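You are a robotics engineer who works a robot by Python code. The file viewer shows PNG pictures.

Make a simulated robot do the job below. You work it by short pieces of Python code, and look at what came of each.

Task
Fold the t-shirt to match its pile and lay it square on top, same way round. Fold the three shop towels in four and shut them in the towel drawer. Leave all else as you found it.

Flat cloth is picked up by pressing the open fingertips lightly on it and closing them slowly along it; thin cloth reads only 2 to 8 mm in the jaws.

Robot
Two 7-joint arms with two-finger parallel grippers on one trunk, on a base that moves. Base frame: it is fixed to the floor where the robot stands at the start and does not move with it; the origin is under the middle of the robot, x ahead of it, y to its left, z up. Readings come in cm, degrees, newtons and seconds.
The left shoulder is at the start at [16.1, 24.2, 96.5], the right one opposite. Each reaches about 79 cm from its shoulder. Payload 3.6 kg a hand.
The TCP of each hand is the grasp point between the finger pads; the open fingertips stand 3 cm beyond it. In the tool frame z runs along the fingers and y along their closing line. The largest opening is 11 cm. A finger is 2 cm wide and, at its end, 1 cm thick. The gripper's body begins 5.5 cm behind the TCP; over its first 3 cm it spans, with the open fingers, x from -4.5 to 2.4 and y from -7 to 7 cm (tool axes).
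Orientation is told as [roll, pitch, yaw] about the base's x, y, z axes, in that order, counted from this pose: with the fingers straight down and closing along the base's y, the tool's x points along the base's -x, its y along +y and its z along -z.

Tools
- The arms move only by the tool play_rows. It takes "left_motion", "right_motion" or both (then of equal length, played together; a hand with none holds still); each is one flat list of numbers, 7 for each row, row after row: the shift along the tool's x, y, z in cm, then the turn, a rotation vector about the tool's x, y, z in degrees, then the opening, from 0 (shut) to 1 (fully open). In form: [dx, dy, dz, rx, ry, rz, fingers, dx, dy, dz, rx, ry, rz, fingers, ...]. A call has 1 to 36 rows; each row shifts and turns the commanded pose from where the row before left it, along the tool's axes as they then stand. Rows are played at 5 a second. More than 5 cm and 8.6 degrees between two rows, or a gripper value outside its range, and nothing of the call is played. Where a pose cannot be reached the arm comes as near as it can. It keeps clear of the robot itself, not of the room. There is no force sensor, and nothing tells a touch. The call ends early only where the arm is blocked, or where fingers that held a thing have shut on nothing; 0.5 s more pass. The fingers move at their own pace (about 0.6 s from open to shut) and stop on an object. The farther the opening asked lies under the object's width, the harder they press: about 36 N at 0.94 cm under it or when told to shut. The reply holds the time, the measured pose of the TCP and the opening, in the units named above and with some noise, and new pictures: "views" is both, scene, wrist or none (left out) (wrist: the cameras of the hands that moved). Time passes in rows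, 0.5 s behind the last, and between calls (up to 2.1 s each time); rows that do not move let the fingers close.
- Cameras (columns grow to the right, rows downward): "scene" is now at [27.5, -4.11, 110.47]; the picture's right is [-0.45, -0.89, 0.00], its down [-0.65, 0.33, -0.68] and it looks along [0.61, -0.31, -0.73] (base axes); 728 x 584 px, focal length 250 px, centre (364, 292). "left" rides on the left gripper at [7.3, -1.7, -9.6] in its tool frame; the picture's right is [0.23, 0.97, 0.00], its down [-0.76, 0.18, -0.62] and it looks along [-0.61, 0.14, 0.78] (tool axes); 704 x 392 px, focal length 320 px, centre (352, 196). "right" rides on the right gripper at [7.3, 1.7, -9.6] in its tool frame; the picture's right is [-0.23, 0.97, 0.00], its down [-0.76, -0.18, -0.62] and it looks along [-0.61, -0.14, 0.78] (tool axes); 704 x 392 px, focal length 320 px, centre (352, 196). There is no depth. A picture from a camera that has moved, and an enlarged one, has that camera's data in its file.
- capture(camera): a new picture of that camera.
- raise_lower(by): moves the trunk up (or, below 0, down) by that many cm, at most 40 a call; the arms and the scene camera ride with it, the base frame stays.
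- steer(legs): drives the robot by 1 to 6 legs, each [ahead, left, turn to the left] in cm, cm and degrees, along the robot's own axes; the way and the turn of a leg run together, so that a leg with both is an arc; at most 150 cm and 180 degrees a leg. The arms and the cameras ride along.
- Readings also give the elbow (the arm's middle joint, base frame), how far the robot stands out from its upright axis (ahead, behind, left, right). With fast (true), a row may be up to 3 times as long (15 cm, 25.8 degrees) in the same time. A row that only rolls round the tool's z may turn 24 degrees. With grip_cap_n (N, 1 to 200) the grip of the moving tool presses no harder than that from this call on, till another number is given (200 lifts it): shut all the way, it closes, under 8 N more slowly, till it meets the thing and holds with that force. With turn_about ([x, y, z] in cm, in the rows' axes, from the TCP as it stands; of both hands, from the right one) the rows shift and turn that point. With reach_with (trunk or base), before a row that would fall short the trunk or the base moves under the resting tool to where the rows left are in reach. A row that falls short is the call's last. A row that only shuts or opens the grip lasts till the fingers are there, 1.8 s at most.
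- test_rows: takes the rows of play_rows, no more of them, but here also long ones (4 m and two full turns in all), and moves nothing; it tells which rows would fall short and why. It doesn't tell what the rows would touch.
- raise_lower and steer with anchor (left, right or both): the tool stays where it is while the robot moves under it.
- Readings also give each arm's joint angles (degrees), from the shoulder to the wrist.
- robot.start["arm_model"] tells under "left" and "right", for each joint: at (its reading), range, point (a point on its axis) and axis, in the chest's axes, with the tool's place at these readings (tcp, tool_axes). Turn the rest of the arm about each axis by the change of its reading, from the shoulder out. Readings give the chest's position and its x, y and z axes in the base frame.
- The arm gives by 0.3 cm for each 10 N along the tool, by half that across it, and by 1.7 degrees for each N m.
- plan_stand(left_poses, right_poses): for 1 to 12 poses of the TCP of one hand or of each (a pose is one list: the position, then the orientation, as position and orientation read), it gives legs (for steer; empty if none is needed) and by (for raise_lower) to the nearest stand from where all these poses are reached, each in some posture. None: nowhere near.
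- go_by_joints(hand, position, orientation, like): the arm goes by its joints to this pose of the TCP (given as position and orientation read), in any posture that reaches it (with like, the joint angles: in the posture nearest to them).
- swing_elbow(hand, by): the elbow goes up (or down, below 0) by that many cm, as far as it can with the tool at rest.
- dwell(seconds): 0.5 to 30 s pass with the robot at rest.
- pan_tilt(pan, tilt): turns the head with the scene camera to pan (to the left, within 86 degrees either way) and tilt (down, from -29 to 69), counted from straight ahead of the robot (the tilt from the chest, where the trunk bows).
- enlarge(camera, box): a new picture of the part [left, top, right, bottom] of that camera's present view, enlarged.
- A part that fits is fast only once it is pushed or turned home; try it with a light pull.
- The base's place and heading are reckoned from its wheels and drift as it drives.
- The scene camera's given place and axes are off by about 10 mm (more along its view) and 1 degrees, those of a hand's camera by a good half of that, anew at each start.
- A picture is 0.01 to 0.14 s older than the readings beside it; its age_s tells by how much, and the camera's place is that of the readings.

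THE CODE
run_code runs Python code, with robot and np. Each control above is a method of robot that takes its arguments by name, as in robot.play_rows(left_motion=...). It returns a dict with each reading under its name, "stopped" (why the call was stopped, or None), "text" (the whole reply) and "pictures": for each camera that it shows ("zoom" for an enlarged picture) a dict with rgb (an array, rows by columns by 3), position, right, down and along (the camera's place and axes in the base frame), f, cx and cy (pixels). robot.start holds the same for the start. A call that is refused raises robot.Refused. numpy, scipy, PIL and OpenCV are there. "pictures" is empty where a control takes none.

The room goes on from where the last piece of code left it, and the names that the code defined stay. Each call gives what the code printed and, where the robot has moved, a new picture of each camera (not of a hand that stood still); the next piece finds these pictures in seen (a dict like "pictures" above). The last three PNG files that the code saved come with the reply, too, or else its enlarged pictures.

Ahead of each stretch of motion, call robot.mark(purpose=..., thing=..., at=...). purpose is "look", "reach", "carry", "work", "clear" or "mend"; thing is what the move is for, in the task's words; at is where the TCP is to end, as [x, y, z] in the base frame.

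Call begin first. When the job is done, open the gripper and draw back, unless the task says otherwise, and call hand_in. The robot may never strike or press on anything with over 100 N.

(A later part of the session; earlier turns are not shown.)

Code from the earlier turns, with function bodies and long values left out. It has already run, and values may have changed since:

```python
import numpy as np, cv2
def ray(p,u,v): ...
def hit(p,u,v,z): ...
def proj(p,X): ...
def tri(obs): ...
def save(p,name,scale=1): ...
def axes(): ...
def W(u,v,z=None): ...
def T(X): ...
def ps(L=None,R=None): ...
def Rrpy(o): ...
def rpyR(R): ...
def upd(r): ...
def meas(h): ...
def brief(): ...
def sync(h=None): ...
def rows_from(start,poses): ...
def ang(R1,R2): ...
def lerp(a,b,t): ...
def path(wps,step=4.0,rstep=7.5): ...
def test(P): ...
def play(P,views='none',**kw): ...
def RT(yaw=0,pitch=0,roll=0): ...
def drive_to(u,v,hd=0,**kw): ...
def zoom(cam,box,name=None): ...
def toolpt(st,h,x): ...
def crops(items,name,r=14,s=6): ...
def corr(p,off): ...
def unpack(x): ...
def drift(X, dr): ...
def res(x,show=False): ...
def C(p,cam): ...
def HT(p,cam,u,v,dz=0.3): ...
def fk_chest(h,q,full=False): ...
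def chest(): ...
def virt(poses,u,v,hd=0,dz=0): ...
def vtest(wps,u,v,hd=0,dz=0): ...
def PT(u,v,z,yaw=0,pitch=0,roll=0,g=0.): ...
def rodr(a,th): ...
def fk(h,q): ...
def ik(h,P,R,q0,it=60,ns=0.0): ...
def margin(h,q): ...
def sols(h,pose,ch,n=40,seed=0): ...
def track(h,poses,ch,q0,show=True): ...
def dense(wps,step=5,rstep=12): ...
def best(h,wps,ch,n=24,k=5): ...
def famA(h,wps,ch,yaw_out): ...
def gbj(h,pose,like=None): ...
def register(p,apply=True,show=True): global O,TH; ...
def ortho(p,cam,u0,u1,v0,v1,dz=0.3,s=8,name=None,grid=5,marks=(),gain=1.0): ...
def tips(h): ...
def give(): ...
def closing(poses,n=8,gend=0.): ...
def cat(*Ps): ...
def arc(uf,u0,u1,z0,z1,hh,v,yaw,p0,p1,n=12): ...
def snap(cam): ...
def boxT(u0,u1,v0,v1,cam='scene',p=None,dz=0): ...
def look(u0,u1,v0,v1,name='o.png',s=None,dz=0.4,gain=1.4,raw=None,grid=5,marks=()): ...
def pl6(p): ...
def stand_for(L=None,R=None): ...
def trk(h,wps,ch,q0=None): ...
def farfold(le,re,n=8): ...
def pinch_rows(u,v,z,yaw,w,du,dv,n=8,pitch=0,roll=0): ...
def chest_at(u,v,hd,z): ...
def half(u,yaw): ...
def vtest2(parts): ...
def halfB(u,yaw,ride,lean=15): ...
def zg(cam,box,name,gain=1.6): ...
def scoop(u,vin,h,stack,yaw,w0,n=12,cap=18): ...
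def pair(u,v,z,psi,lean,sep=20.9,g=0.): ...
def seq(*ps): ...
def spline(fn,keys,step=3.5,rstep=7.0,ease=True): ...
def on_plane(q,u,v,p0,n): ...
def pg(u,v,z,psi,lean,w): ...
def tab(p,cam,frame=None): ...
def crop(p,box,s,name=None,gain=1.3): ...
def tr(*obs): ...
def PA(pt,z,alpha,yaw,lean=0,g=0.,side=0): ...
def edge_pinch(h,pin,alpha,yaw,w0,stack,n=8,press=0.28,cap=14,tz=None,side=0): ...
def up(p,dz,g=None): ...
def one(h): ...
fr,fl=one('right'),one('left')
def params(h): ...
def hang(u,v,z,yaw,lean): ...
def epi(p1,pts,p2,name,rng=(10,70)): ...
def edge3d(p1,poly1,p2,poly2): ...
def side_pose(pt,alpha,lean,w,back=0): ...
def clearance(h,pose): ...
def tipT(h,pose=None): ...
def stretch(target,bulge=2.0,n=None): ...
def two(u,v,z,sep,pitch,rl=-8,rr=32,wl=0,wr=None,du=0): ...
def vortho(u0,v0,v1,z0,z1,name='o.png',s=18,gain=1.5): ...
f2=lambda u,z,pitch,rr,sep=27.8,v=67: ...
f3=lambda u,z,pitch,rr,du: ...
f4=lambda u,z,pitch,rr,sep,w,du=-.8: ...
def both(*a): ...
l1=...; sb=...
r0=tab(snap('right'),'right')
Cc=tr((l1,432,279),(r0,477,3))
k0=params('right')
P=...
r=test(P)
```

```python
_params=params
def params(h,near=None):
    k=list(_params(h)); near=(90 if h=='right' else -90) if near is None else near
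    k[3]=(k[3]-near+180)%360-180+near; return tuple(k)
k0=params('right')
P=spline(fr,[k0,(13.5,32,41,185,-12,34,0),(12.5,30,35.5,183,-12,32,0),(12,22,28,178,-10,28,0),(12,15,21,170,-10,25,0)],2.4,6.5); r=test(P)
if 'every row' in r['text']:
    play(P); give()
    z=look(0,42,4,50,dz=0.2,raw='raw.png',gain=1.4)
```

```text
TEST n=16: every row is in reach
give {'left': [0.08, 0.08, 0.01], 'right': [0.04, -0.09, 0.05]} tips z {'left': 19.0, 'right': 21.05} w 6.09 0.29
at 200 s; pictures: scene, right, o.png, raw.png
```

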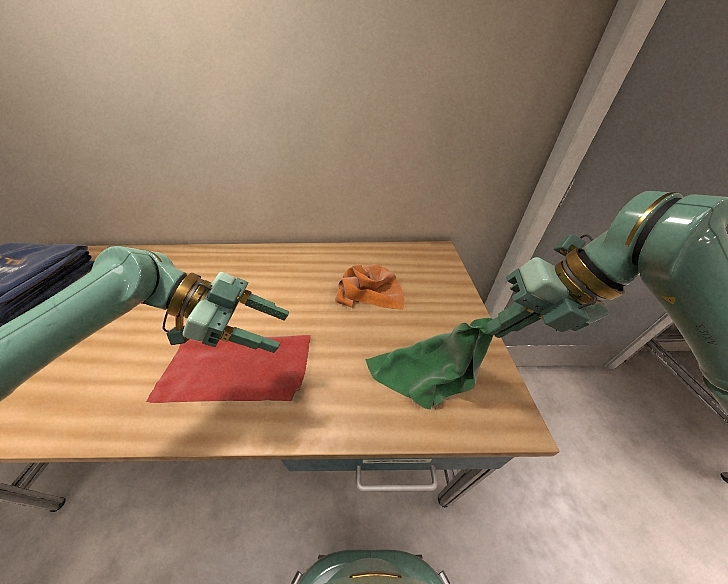

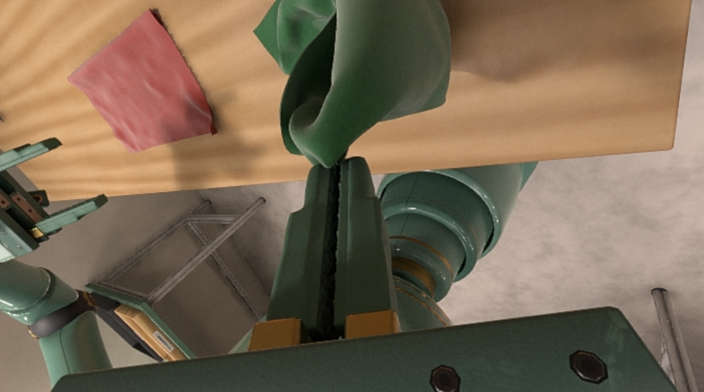

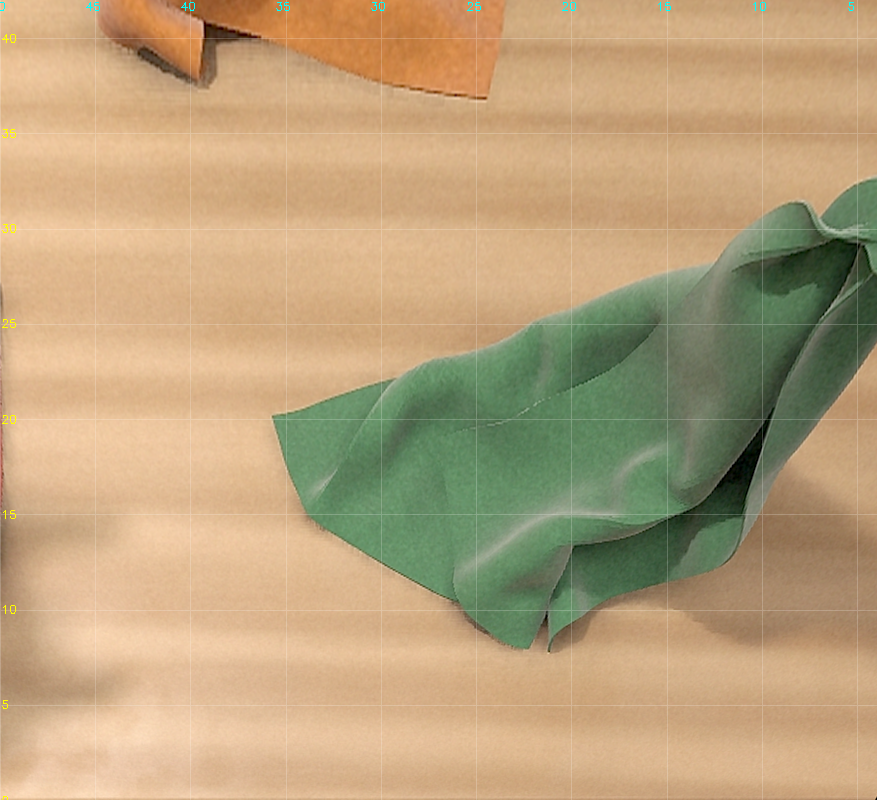

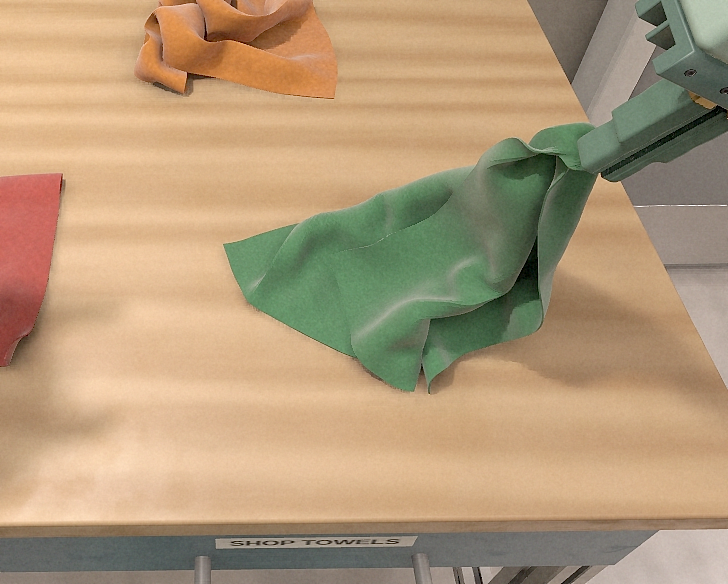

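```python
EP=edge_pinch('left',(20.05,32.3),106,16,4.0,0.13)
robot.mark(purpose='mend',thing='green shop towel, take a clean corner',at=list(EP[0][0]))
P=path({'left':[up(EP[0],4.5)]},3.5,8)
r=test(P)
if 'every row' in r['text']: play(P); brief()
zl=zg('left',[170,0,530,200],'zl.png',1.5)
ortho(snap('left'),'left',10,30,24,44,dz=0.2,s=28,name='o.png',gain=1.4,grid=2,marks=tips('left'));
```

```text
TEST n=15: every row is in reach
t 203.4 stopped None
left T [19.43 34.41 89.33] o [-1.4, 0.1, -6.7] w 4.09 q [78.5, 9.1, -84.6, 79.2, 104.6, -105.6, 119.2] elb [  6.71  60.89 109.99]
right T [ 11.5   13.69 105.69] o [-26.1, 5.9, 148.2] w 0.29 q [48.2, 46.8, -21.6, 127.2, 130.0, -129.6, -67.0] elb [ -6.65 -11.47 105.01]
base [33.8, -3.17, -22.7] [-29.62  34.76] chest [-24.89  34.73 120.24] bow 7.7 travel [-31.6, 44.7] out [55.0, 31.0, 33.0, 54.0]
at 203 s; pictures: scene, left, zl.png, o.png
```

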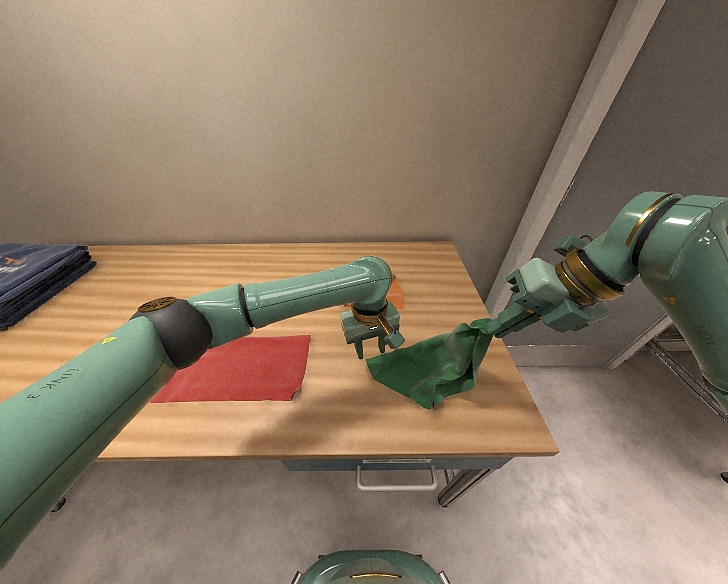

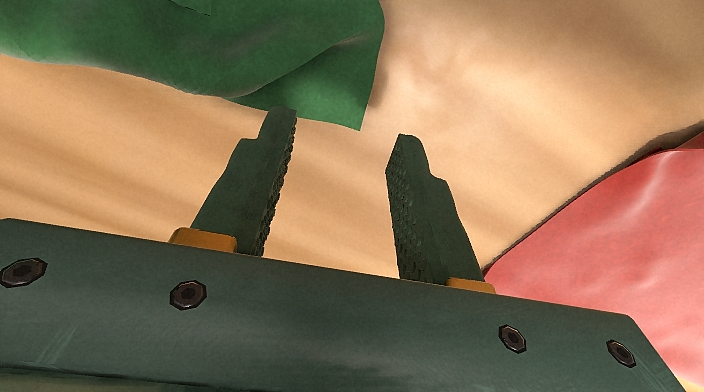

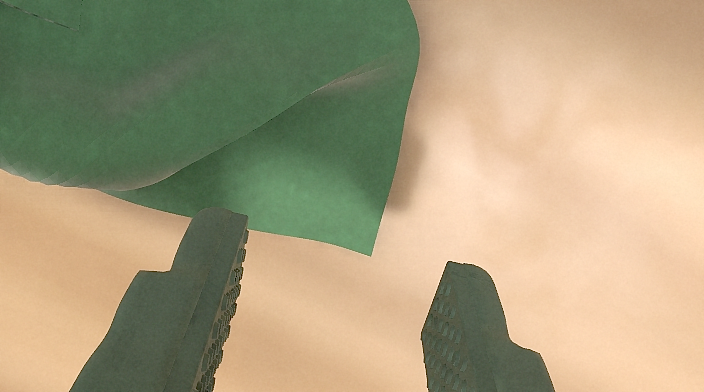

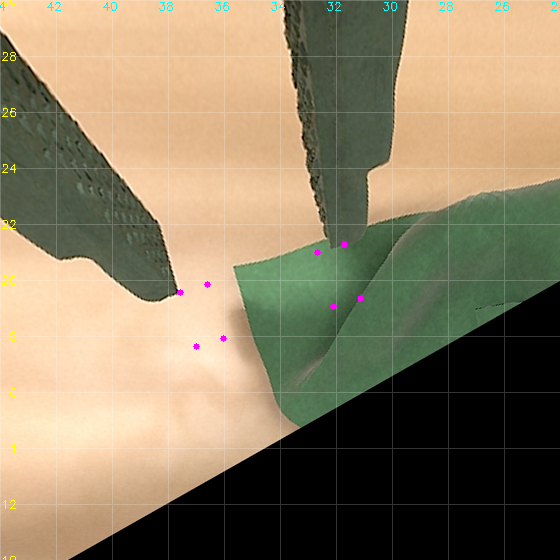

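```python
EP=edge_pinch('left',(20.7,32.4),106,16,4.0,0.13)
play(path({'left':[up(EP[0],1.0),EP[0]]},[1.8,.5])); give()
zl=zg('left',[170,0,530,200],'zl.png',1.7)
```

```text
give {'left': [-0.01, 0.11, 0.17], 'right': [-0.05, -0.02, 0.03]} tips z {'left': -0.01, 'right': 21.03} w 4.09 0.29
at 204 s; pictures: scene, left, zl.png
```

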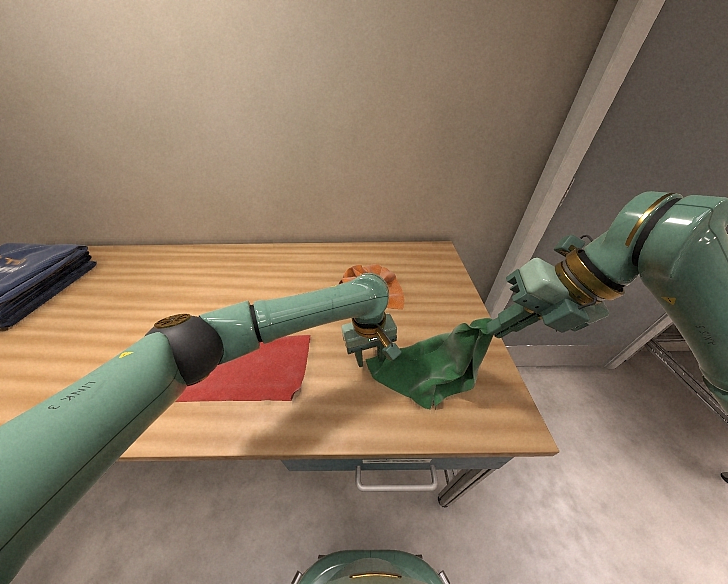

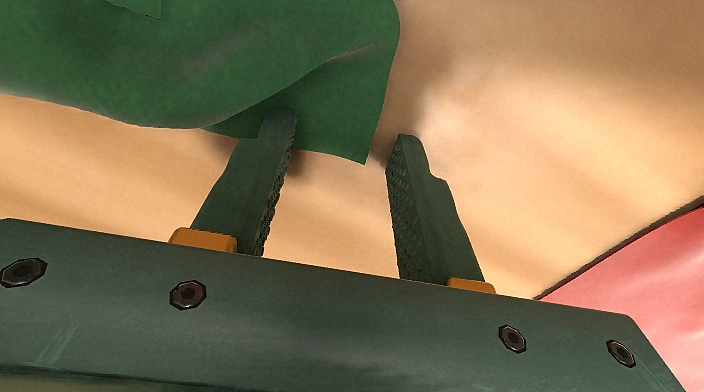

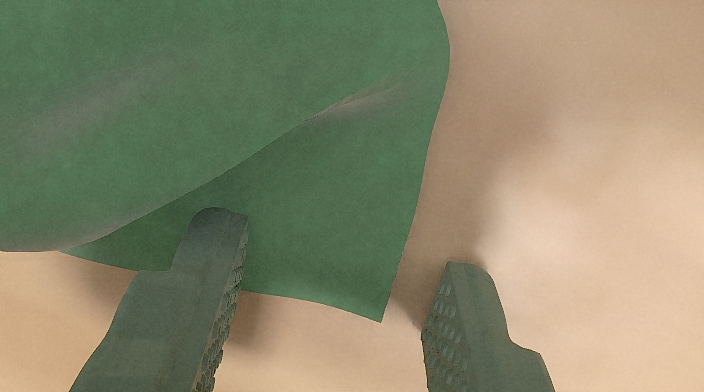

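```python
play({'left':EP[1:]}); give()
zl=zg('left',[170,0,530,200],'zl.png',1.7)
```

```text
give {'left': [0.07, 0.09, 0.27], 'right': [-0.08, -0.01, 0.02]} tips z {'left': 0.1, 'right': 21.02} w 0.17 0.29
at 206 s; pictures: scene, left, zl.png
```

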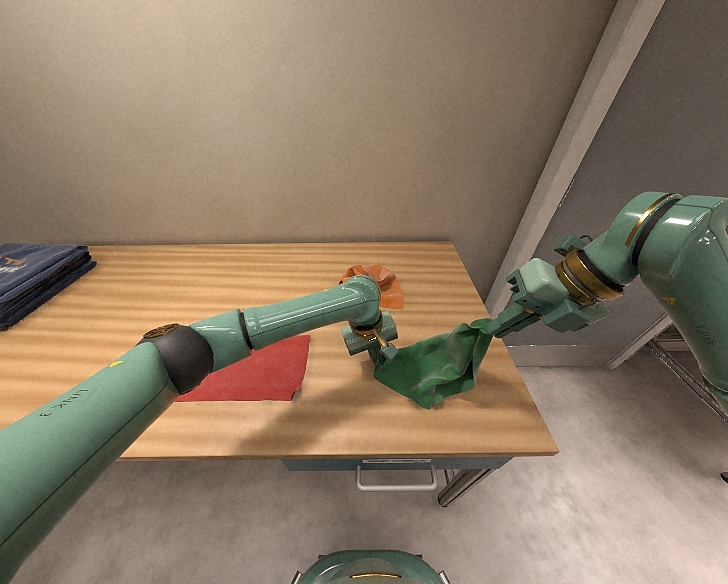

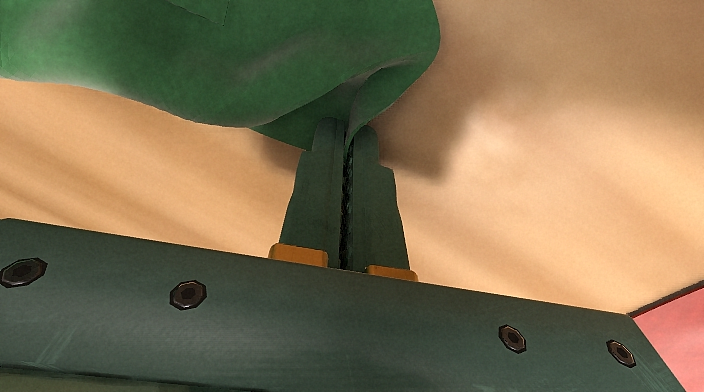

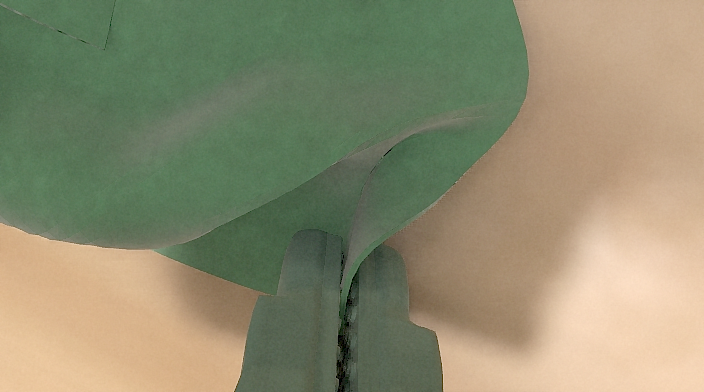

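```python
kl=params('left',-40); kr=params('right'); print(np.round(kl,1),np.round(kr,1))
P=spline(both,[kl+kr,(20.3,33,6,12,kl[4],kl[5],0)+(12,15,20,168,-10,25,0),(18,35,20,-25,-6,-20,0)+(12,15,18,160,-10,27,4),(16,37,35,-75,-10,-28,0)+(13,12,18,125,-5,40,6),(15,38,48,-128,-12,-35,0)+(14,15,19,90,0,55,6)],3.3,7); r=test(P)
if 'every row' in r['text']:
    robot.mark(purpose='work',thing='green shop towel, hang it by the corner',at=list(P['left'][-1][0]))
    play(P); upd(robot.dwell(seconds=1.5)); give(); brief()
    za=zg('scene',[250,130,430,420],'a.png',1.6)
    zr=zg('right',[230,0,490,280],'zr.png',1.6)
```

```text
[ 20.6  32.6  -0.2  16.3  -3.  -10.3   0. ] [ 12.  15.  21. 170. -10.  25.   0.]
TEST n=25: every row is in reach
give {'left': [0.08, 0.04, -0.1], 'right': [-0.05, -0.02, 0.04]} tips z {'left': 47.9, 'right': 19.03} w 0.17 5.94
t 213.6 stopped None
left T [ 14.55  39.79 132.3 ] o [32.4, -18.4, -159.9] w 0.17 q [101.7, 19.1, -37.7, 95.5, 146.6, -134.8, -0.7] elb [  6.98  67.43 124.3 ]
right T [ 13.96  12.51 102.76] o [0.0, -54.7, 67.0] w 5.94 q [35.7, 51.2, -17.3, 108.6, 138.3, -100.5, -23.4] elb [-11.1  -13.25 103.4 ]
base [33.8, -3.17, -22.7] [-29.62  34.76] chest [-24.89  34.74 120.18] bow 7.7 travel [-31.6, 44.7] out [50.0, 31.0, 40.0, 56.0]
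at 214 s; pictures: scene, right, left, a.png, zr.png
```

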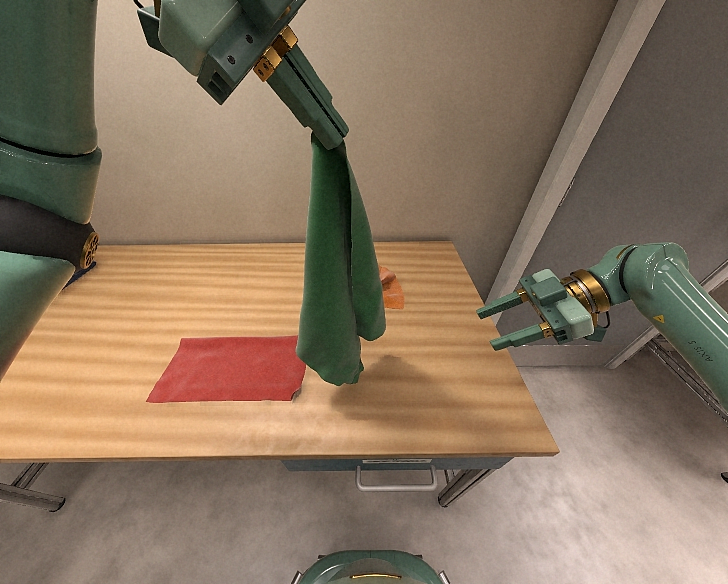

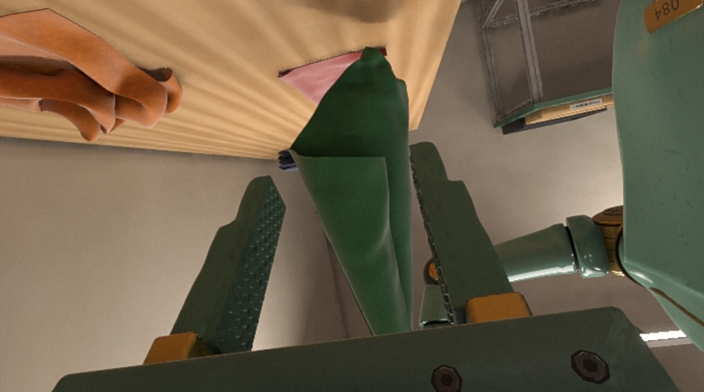

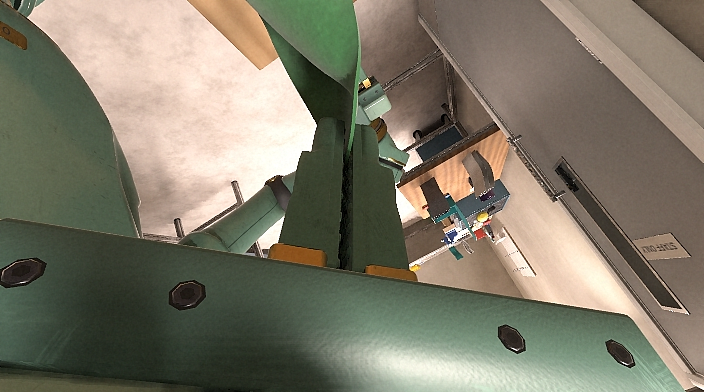

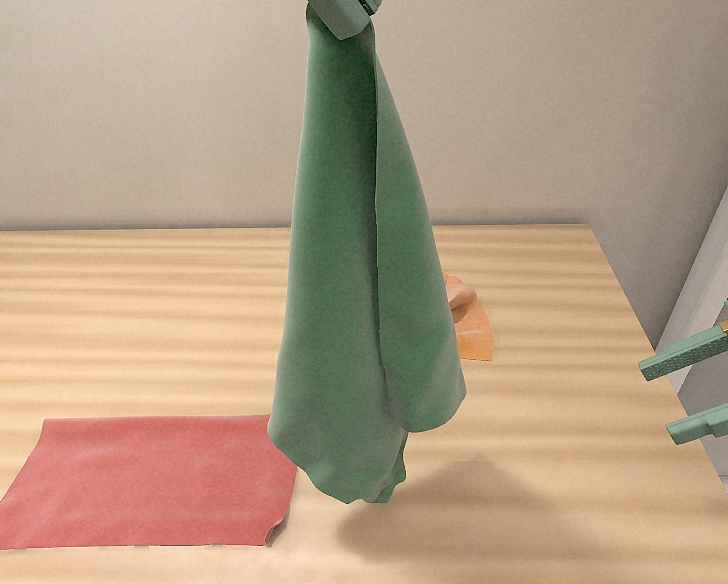

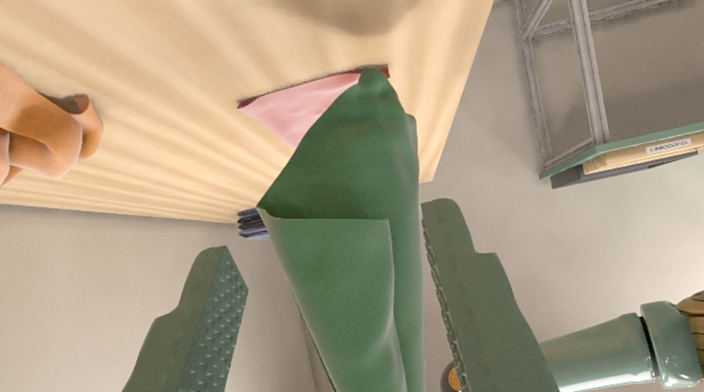

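```python
kl=params('left')
P=spline(fl,[kl,(17,38,48,-52,-12,-35,0)],3.3,6.5); r=test(P)
if 'every row' in r['text']:
    robot.mark(purpose='work',thing='green shop towel, turn its corner to the right hand',at=list(P['left'][-1][0]))
    play(P); upd(robot.dwell(seconds=1.5)); give()
    sb=tab(zg('scene',[300,280,420,376],'b.png',1.8),'scene')
    r1=tab(zg('right',[240,60,460,260],'zr.png',1.8),'right')
```

```text
TEST n=13: every row is in reach
give {'left': [0.11, 0.06, -0.03], 'right': [-0.05, -0.02, 0.04]} tips z {'left': 47.97, 'right': 19.03} w 0.17 5.94
at 223 s; pictures: scene, left, b.png, zr.png
```

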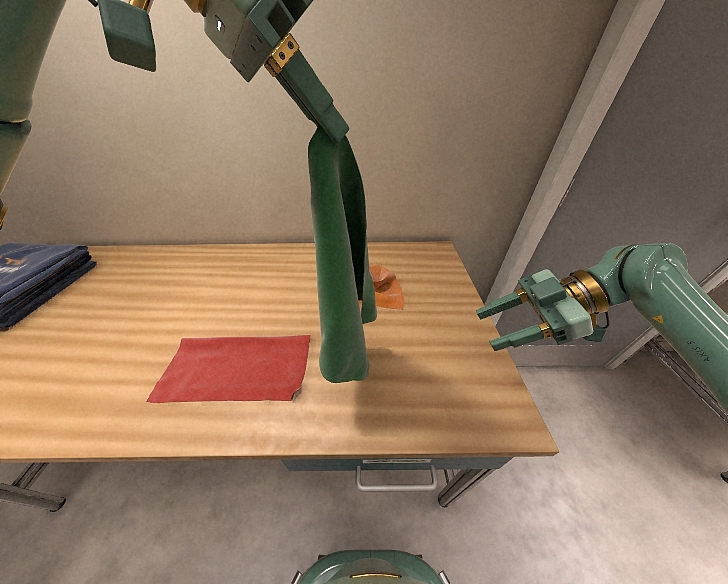

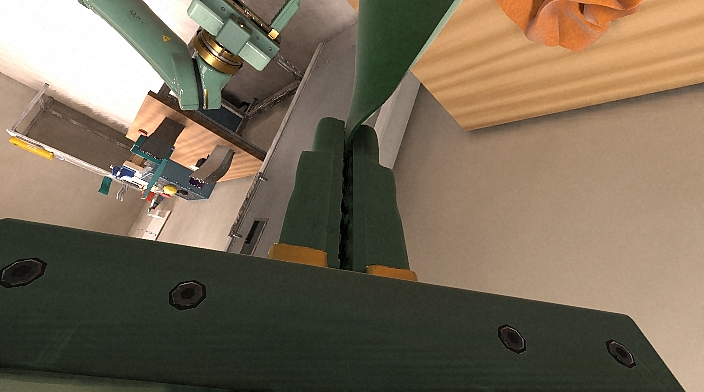

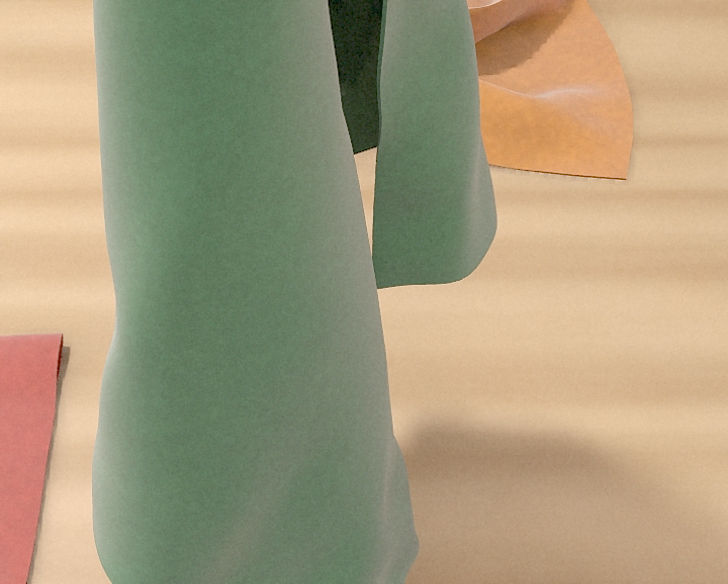

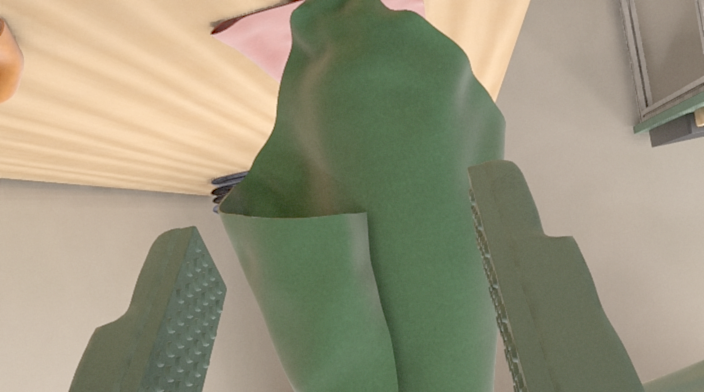

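```python
Cc=tr((sb,373,290),(r1,367,213))
print(edge3d(sb,[(400,285),(430,283),(460,281),(480,268),(494,240)],r1,[(367,213),(330,215),(300,218),(260,217),(220,211)]))
print('up',edge3d(sb,[(374,240),(377,150),(381,60)],r1,[(367,213),(370,255),(380,300),(393,350),(398,390)]))
```

```text
[15.72 36.28 17.99] [9.5 5.1]
[[15.99 33.05 18.2 ]
 [17.28 32.55 18.01]]
up [[16.1  36.25 19.41]
 [16.17 36.09 23.14]
 [16.04 35.92 26.66]]
at 223 s; pictures: none, as the robot has not moved
```

```python
kl=params('left',-30)
for end in ((15,38,48,45,5,-45,0),(15,38,48,35,0,-45,0),(15,38,48,25,0,-45,0),(15,38,48,15,0,-45,0)):
    P=spline(fl,[kl,end],3.3,6); r=test(P)
    if 'every row' in r['text']:
        play(P); upd(robot.dwell(seconds=1.5)); give(); brief()
        sb=tab(zg('scene',[290,260,430,372],'b.png',1.8),'scene')
        r1=tab(zg('right',[220,40,480,280],'zr.png',1.8),'right'); break
```

```text
TEST n=20: every row is in reach
give {'left': [0.1, 0.06, -0.02], 'right': [-0.05, -0.02, 0.04]} tips z {'left': 47.97, 'right': 19.03} w 0.17 5.94
t 231.4 stopped None
left T [ 15.25  40.21 132.09] o [-31.6, 34.0, 14.3] w 0.17 q [122.8, 35.2, -78.5, 88.3, 163.6, -92.2, 137.8] elb [  1.38  74.48 132.22]
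right T [ 13.96  12.51 102.76] o [0.0, -54.7, 66.9] w 5.94 q [35.5, 51.0, -17.4, 108.4, 138.2, -100.5, -23.6] elb [-11.15 -13.16 103.38]
base [33.8, -3.17, -22.7] [-29.62  34.76] chest [-24.93  34.72 120.34] bow 7.7 travel [-31.6, 44.7] out [52.0, 31.0, 47.0, 56.0]
at 232 s; pictures: scene, left, b.png, zr.png
```

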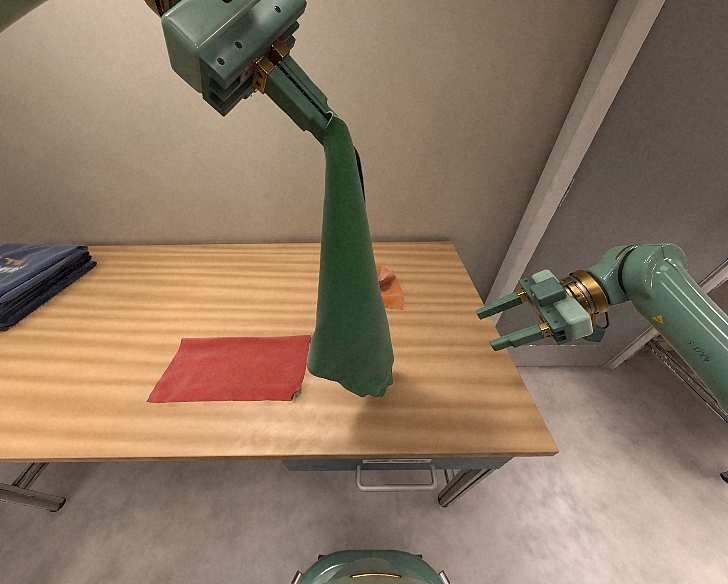

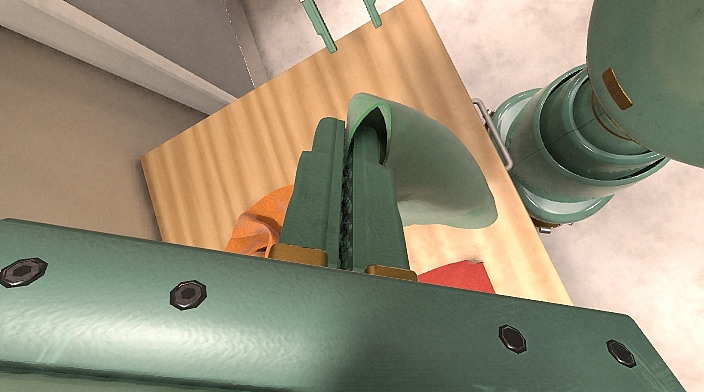

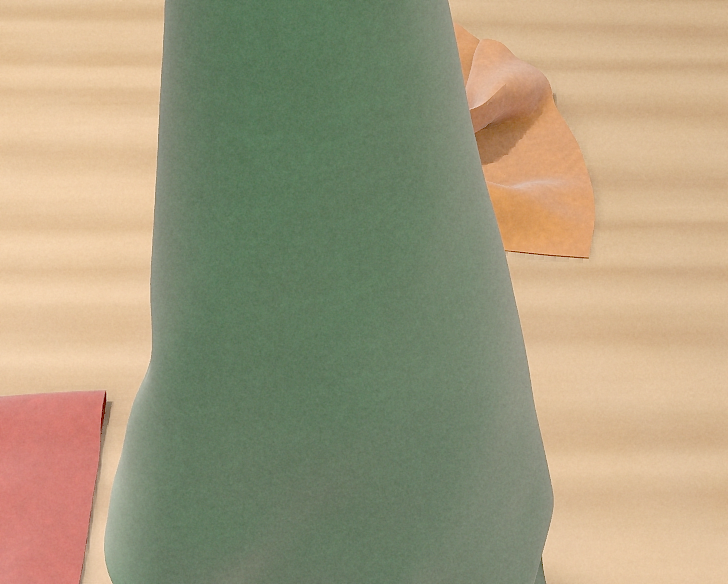

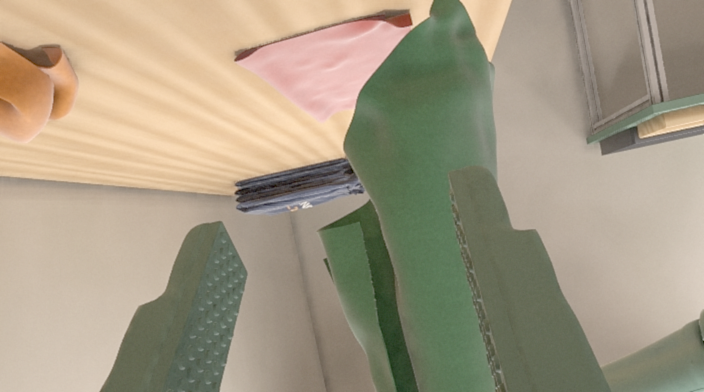

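```python
r1=tab(zg('right',[290,140,410,270],'zr0.png',1.9),'right')
p=tab(snap('right'),'right')
for d in (26,29,32,35): print(d,p['position']+d*ray(p,353,197))
def side_pose(pt,alpha,lean,w,back=0):
    p=PA(pt[:2],pt[2],alpha,alpha+180,lean,g=w/11); return (p[0]-back*p[1][:,2],p[1],p[2])
robot.mark(purpose='reach',thing='green shop towel, second corner',at=list(side_pose((19,38,20),-70,75,5)[0]))
P=path({'right':[side_pose((19,38,20),-68,70,6,13)]},3,6); r=test(P)
if 'every row' in r['text']:
    play(P); brief()
    r2=tab(zg('right',[230,20,470,250],'zr.png',1.9),'right')
```

```text
26 [15.61 26.81 20.61]
29 [16.07 29.77 20.78]
32 [16.53 32.73 20.95]
35 [16.99 35.69 21.11]
TEST n=6: every row is in reach
t 233.9 stopped None
left T [ 15.26  40.23 132.09] o [-31.6, 34.0, 14.3] w 0.17 q [122.8, 35.2, -78.5, 88.3, 163.6, -92.2, 137.8] elb [  1.38  74.48 132.22]
right T [ 24.67  24.   107.5 ] o [0.2, -70.1, 89.1] w 5.94 q [68.4, 21.4, -36.3, 60.1, 158.7, -123.8, -32.2] elb [  3.94   0.68 107.59]
base [33.8, -3.17, -22.7] [-29.62  34.76] chest [-24.92  34.74 120.34] bow 7.7 travel [-31.6, 44.7] out [67.0, 31.0, 47.0, 41.0]
at 234 s; pictures: scene, right, zr0.png, zr.png
```

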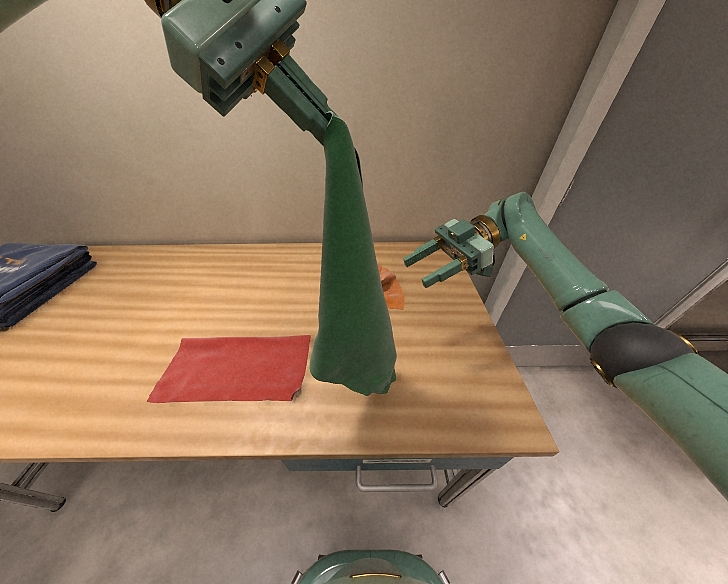

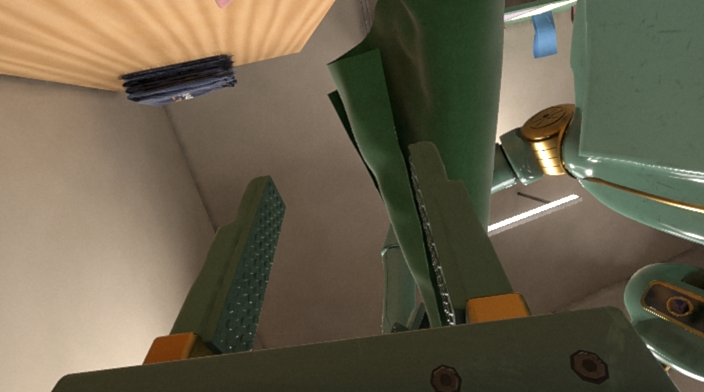

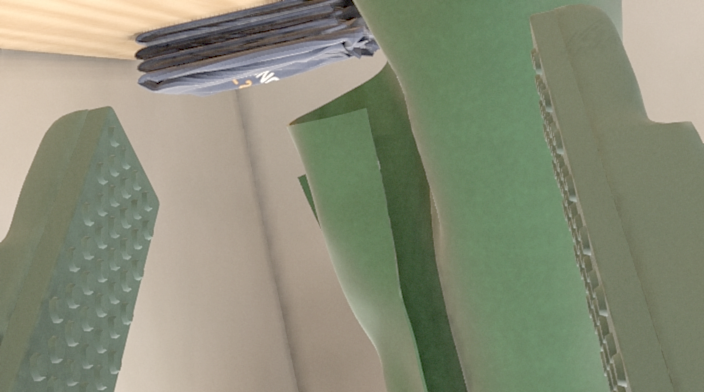

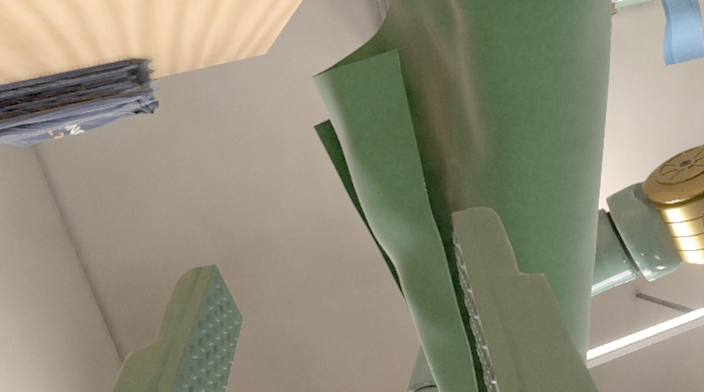

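```python
c1=tr((r1,366,109),(r2,397,49)); f1=tr((r1,289,124),(r2,313,76)); c2=tr((r1,298,176),(r2,314,125))
print(edge3d(r1,[(379,165),(396,260),(408,330)],r2,[(397,49),(410,110),(425,185),(437,250),(455,320),(475,390)]))
print(edge3d(r1,[(310,120),(335,115),(350,112)],r2,[(313,76),(335,67),(365,59),(397,49)]))
```

```text
[16.57 37.17 18.83] [2.1 2.1]
[20.   39.1  18.88] [0.5 0.3]
[20.28 40.02 20.98] [1. 1.]
[[16.5  37.23 21.07]
 [16.56 37.02 24.71]
 [16.62 36.91 27.39]]
[[18.7  36.96 18.89]
 [17.52 35.75 18.9 ]]
at 234 s; pictures: none, as the robot has not moved
```

```python
G=(18.45,38.8,19.55)
P=path({'right':[side_pose(G,-80,82,5,4.6)]},2.5,5); r=test(P)
if 'every row' in r['text']:
    play(P); upd(robot.dwell(seconds=1.0))
    r3_=tab(zg('right',[220,0,480,220],'zr.png',1.9),'right')
    for n,X in (('c1',c1),('f1',f1),('c2',c2)): print(n,proj(r3_,X))
```

```text
TEST n=5: every row is in reach
c1 [411.5  201.19]
f1 [290.38 217.15]
c2 [299.59 270.79]
at 238 s; pictures: scene, right, zr.png
```

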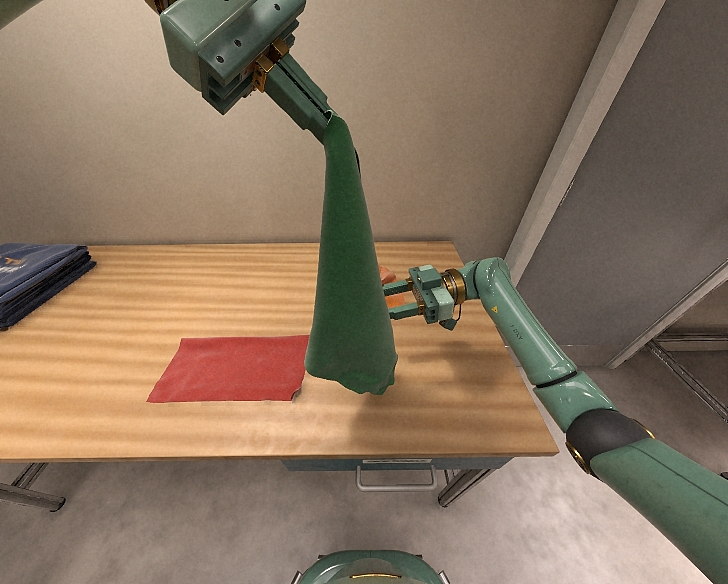

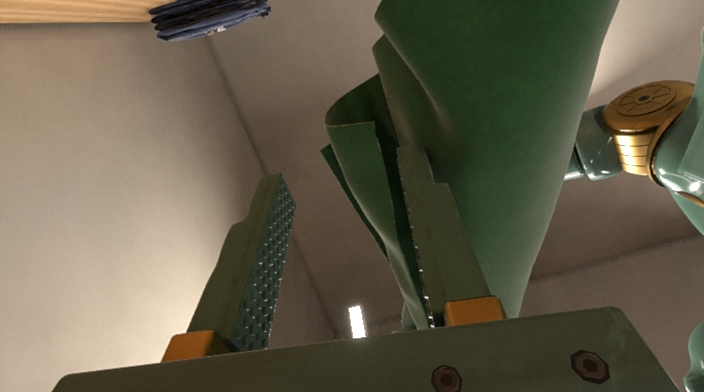

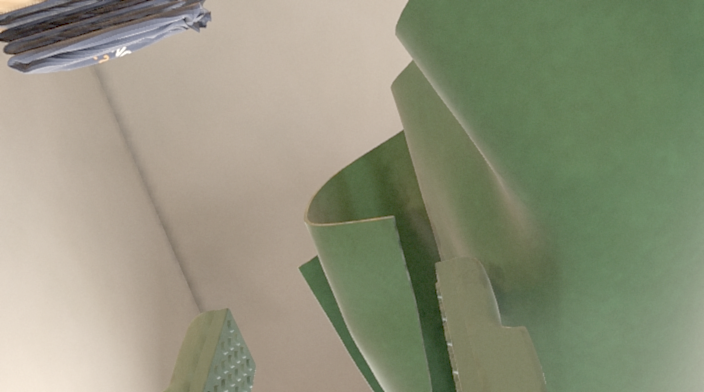

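```python
print(tri([(r2,397,49),(r3_,395,216)]),tri([(r1,366,109),(r3_,395,216)]))
G=(18.5,38.7,19.6)
P=path({'right':[side_pose(G,-80,82,4.8,1.5),side_pose(G,-80,82,4.4,0)]},[1.2,.8]); play(P)
r4_=tab(zg('right',[220,60,480,280],'zr.png',2.0),'right')
```

```text
(array([17.16, 36.02, 18.8 ]), [np.float64(2.808536404388785), np.float64(4.430026424436508)]) (array([16.83, 37.61, 19.07]), [np.float64(7.118526186885364), np.float64(9.829659864431173)])
at 240 s; pictures: scene, right, zr.png
```

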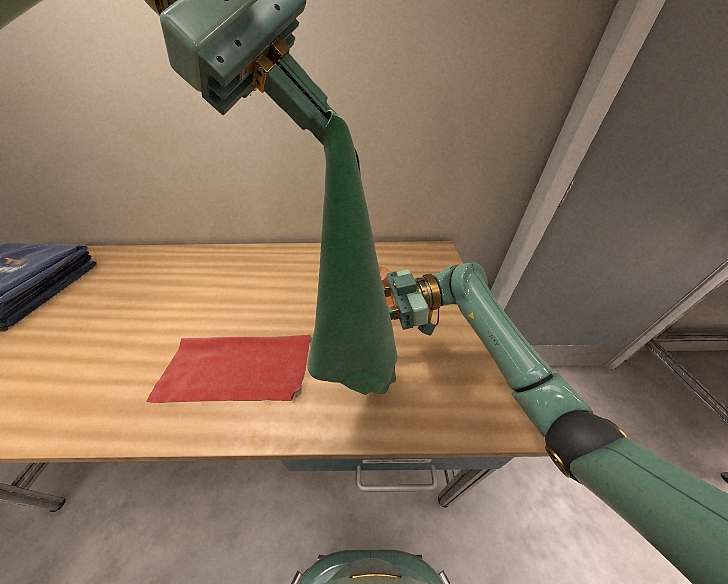

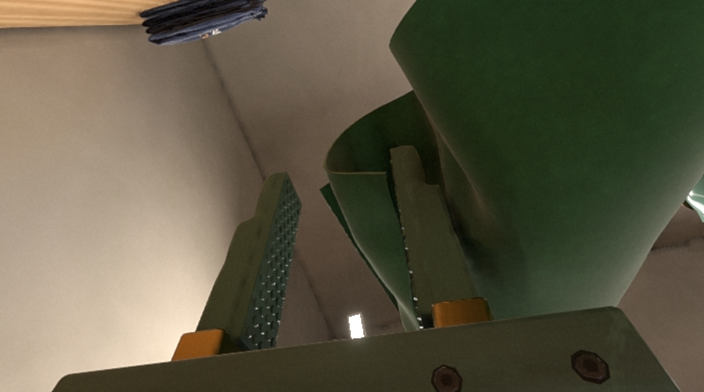

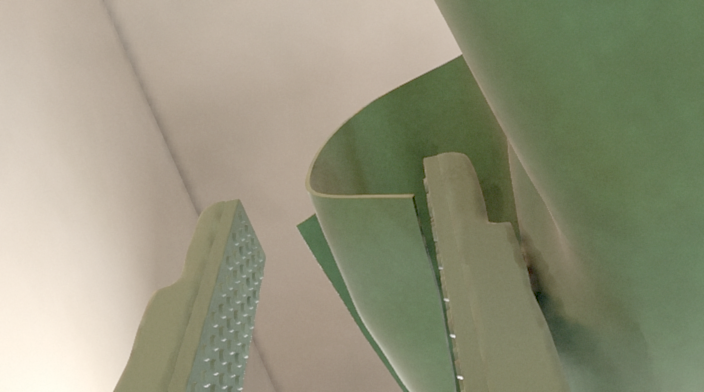

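```python
G=(18.4,38.7,19.5)
P={'right':[side_pose(G,-80,82,4.4,-0.7),side_pose(G,-80,82,4.2,-1.3),side_pose(G,-80,82,3.2,-1.35),side_pose(G,-80,82,2.2,-1.2),side_pose(G,-80,82,1.2,-0.9),side_pose(G,-80,82,0,-0.7),side_pose(G,-80,82,0,-0.7)]}
play(P); give()
r4_=tab(zg('right',[220,60,480,280],'zr.png',2.0),'right')
```

```text
give {'left': [0.11, 0.07, -0.02], 'right': [0.05, -0.1, 0.02]} tips z {'left': 47.97, 'right': 19.43} w 0.17 0.2
at 243 s; pictures: scene, right, zr.png
```

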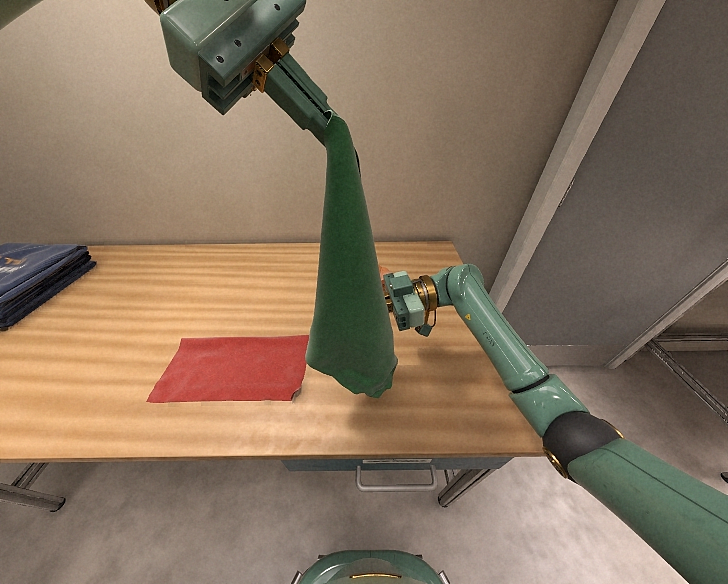

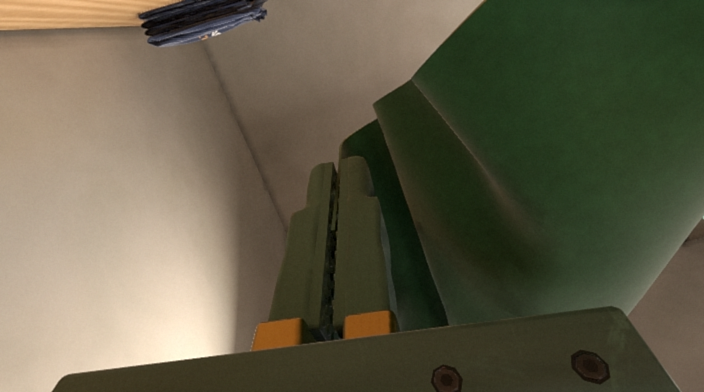

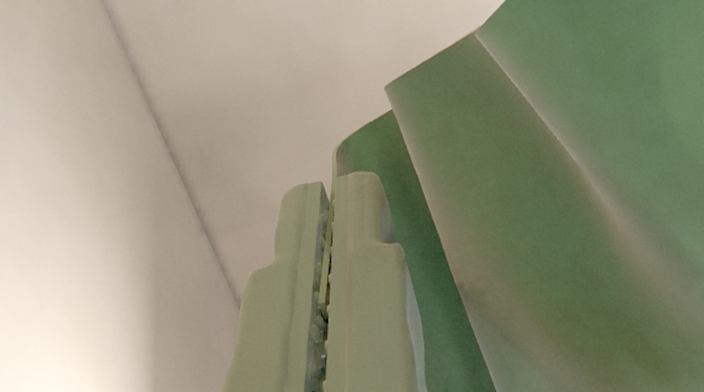

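```python
def two2(u,v,z,sep,pitch,rl,rr,dz=0,du=0,w=0,dup=0):
    """dz: right tips are this much farther along the cloth than the left ones"""
    L=PT(u+du/2,v+sep/2,z,-90,pitch,rl,g=w/11); R=PT(u-du/2,v-sep/2,z,90,pitch,rr,g=w/11); d=RT(0,pitch)[:,2]
    return {'left':L,'right':(R[0]+dz*d,R[1],R[2])}
tg=two2(10,29,37,27.6,-15,-32,5,dz=3.2)
P=stretch(tg,2.5); r=test(P)
if 'every row' in r['text']:
    robot.mark(purpose='work',thing='green shop towel, spread it by two corners',at=list(tg['left'][0]))
    play(P); upd(robot.dwell(seconds=1.0)); give(); brief()
    z=vortho(10,6,52,0,44)
```

```text
TEST n=26: every row is in reach
give {'left': [0.1, 0.1, 0.02], 'right': [0.03, -0.01, -0.02]} tips z {'left': 37.02, 'right': 33.89} w 0.2 0.2
t 251.2 stopped None
left T [  9.4   44.52 121.48] o [17.4, -30.7, -122.1] w 0.2 q [82.9, 31.0, -32.9, 124.4, 143.0, -132.8, 41.5] elb [  4.34  73.6  115.21]
right T [ 10.08  14.94 118.78] o [-14.9, -4.7, 68.5] w 0.2 q [107.5, 50.7, -64.6, 124.6, 149.7, -132.3, 33.6] elb [ -1.81 -11.92 124.9 ]
base [33.8, -3.17, -22.7] [-29.62  34.76] chest [-24.91  34.74 120.16] bow 7.7 travel [-31.6, 44.7] out [44.0, 31.0, 46.0, 54.0]
at 252 s; pictures: scene, right, left, o.png
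```

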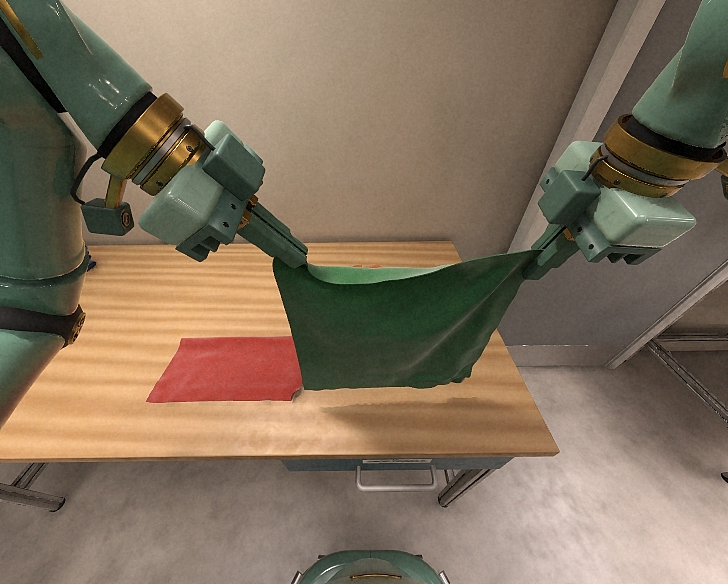

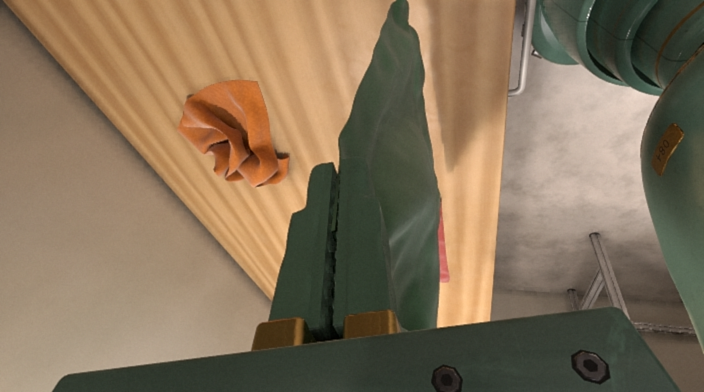

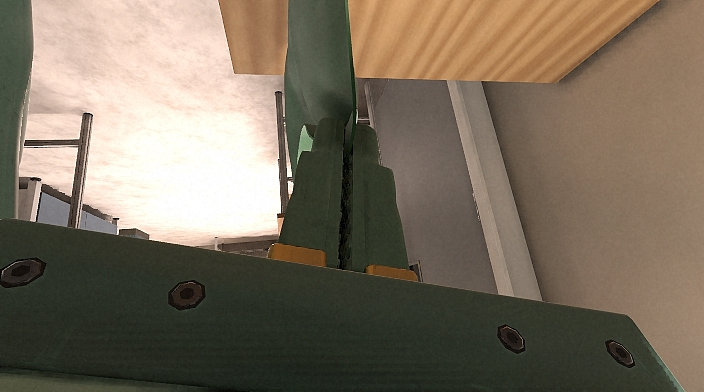

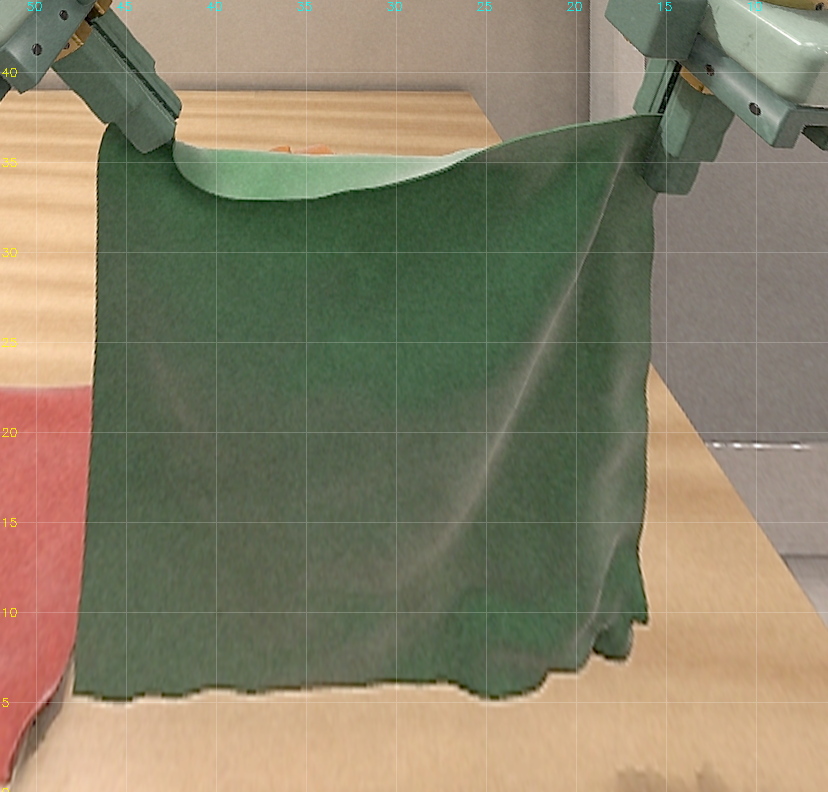

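```python
zg('scene',[420,340,495,400],'a.png',2.0); zg('right',[330,0,470,100],'zr.png',2.0);
```

```text
at 252 s; pictures: a.png, zr.png
```

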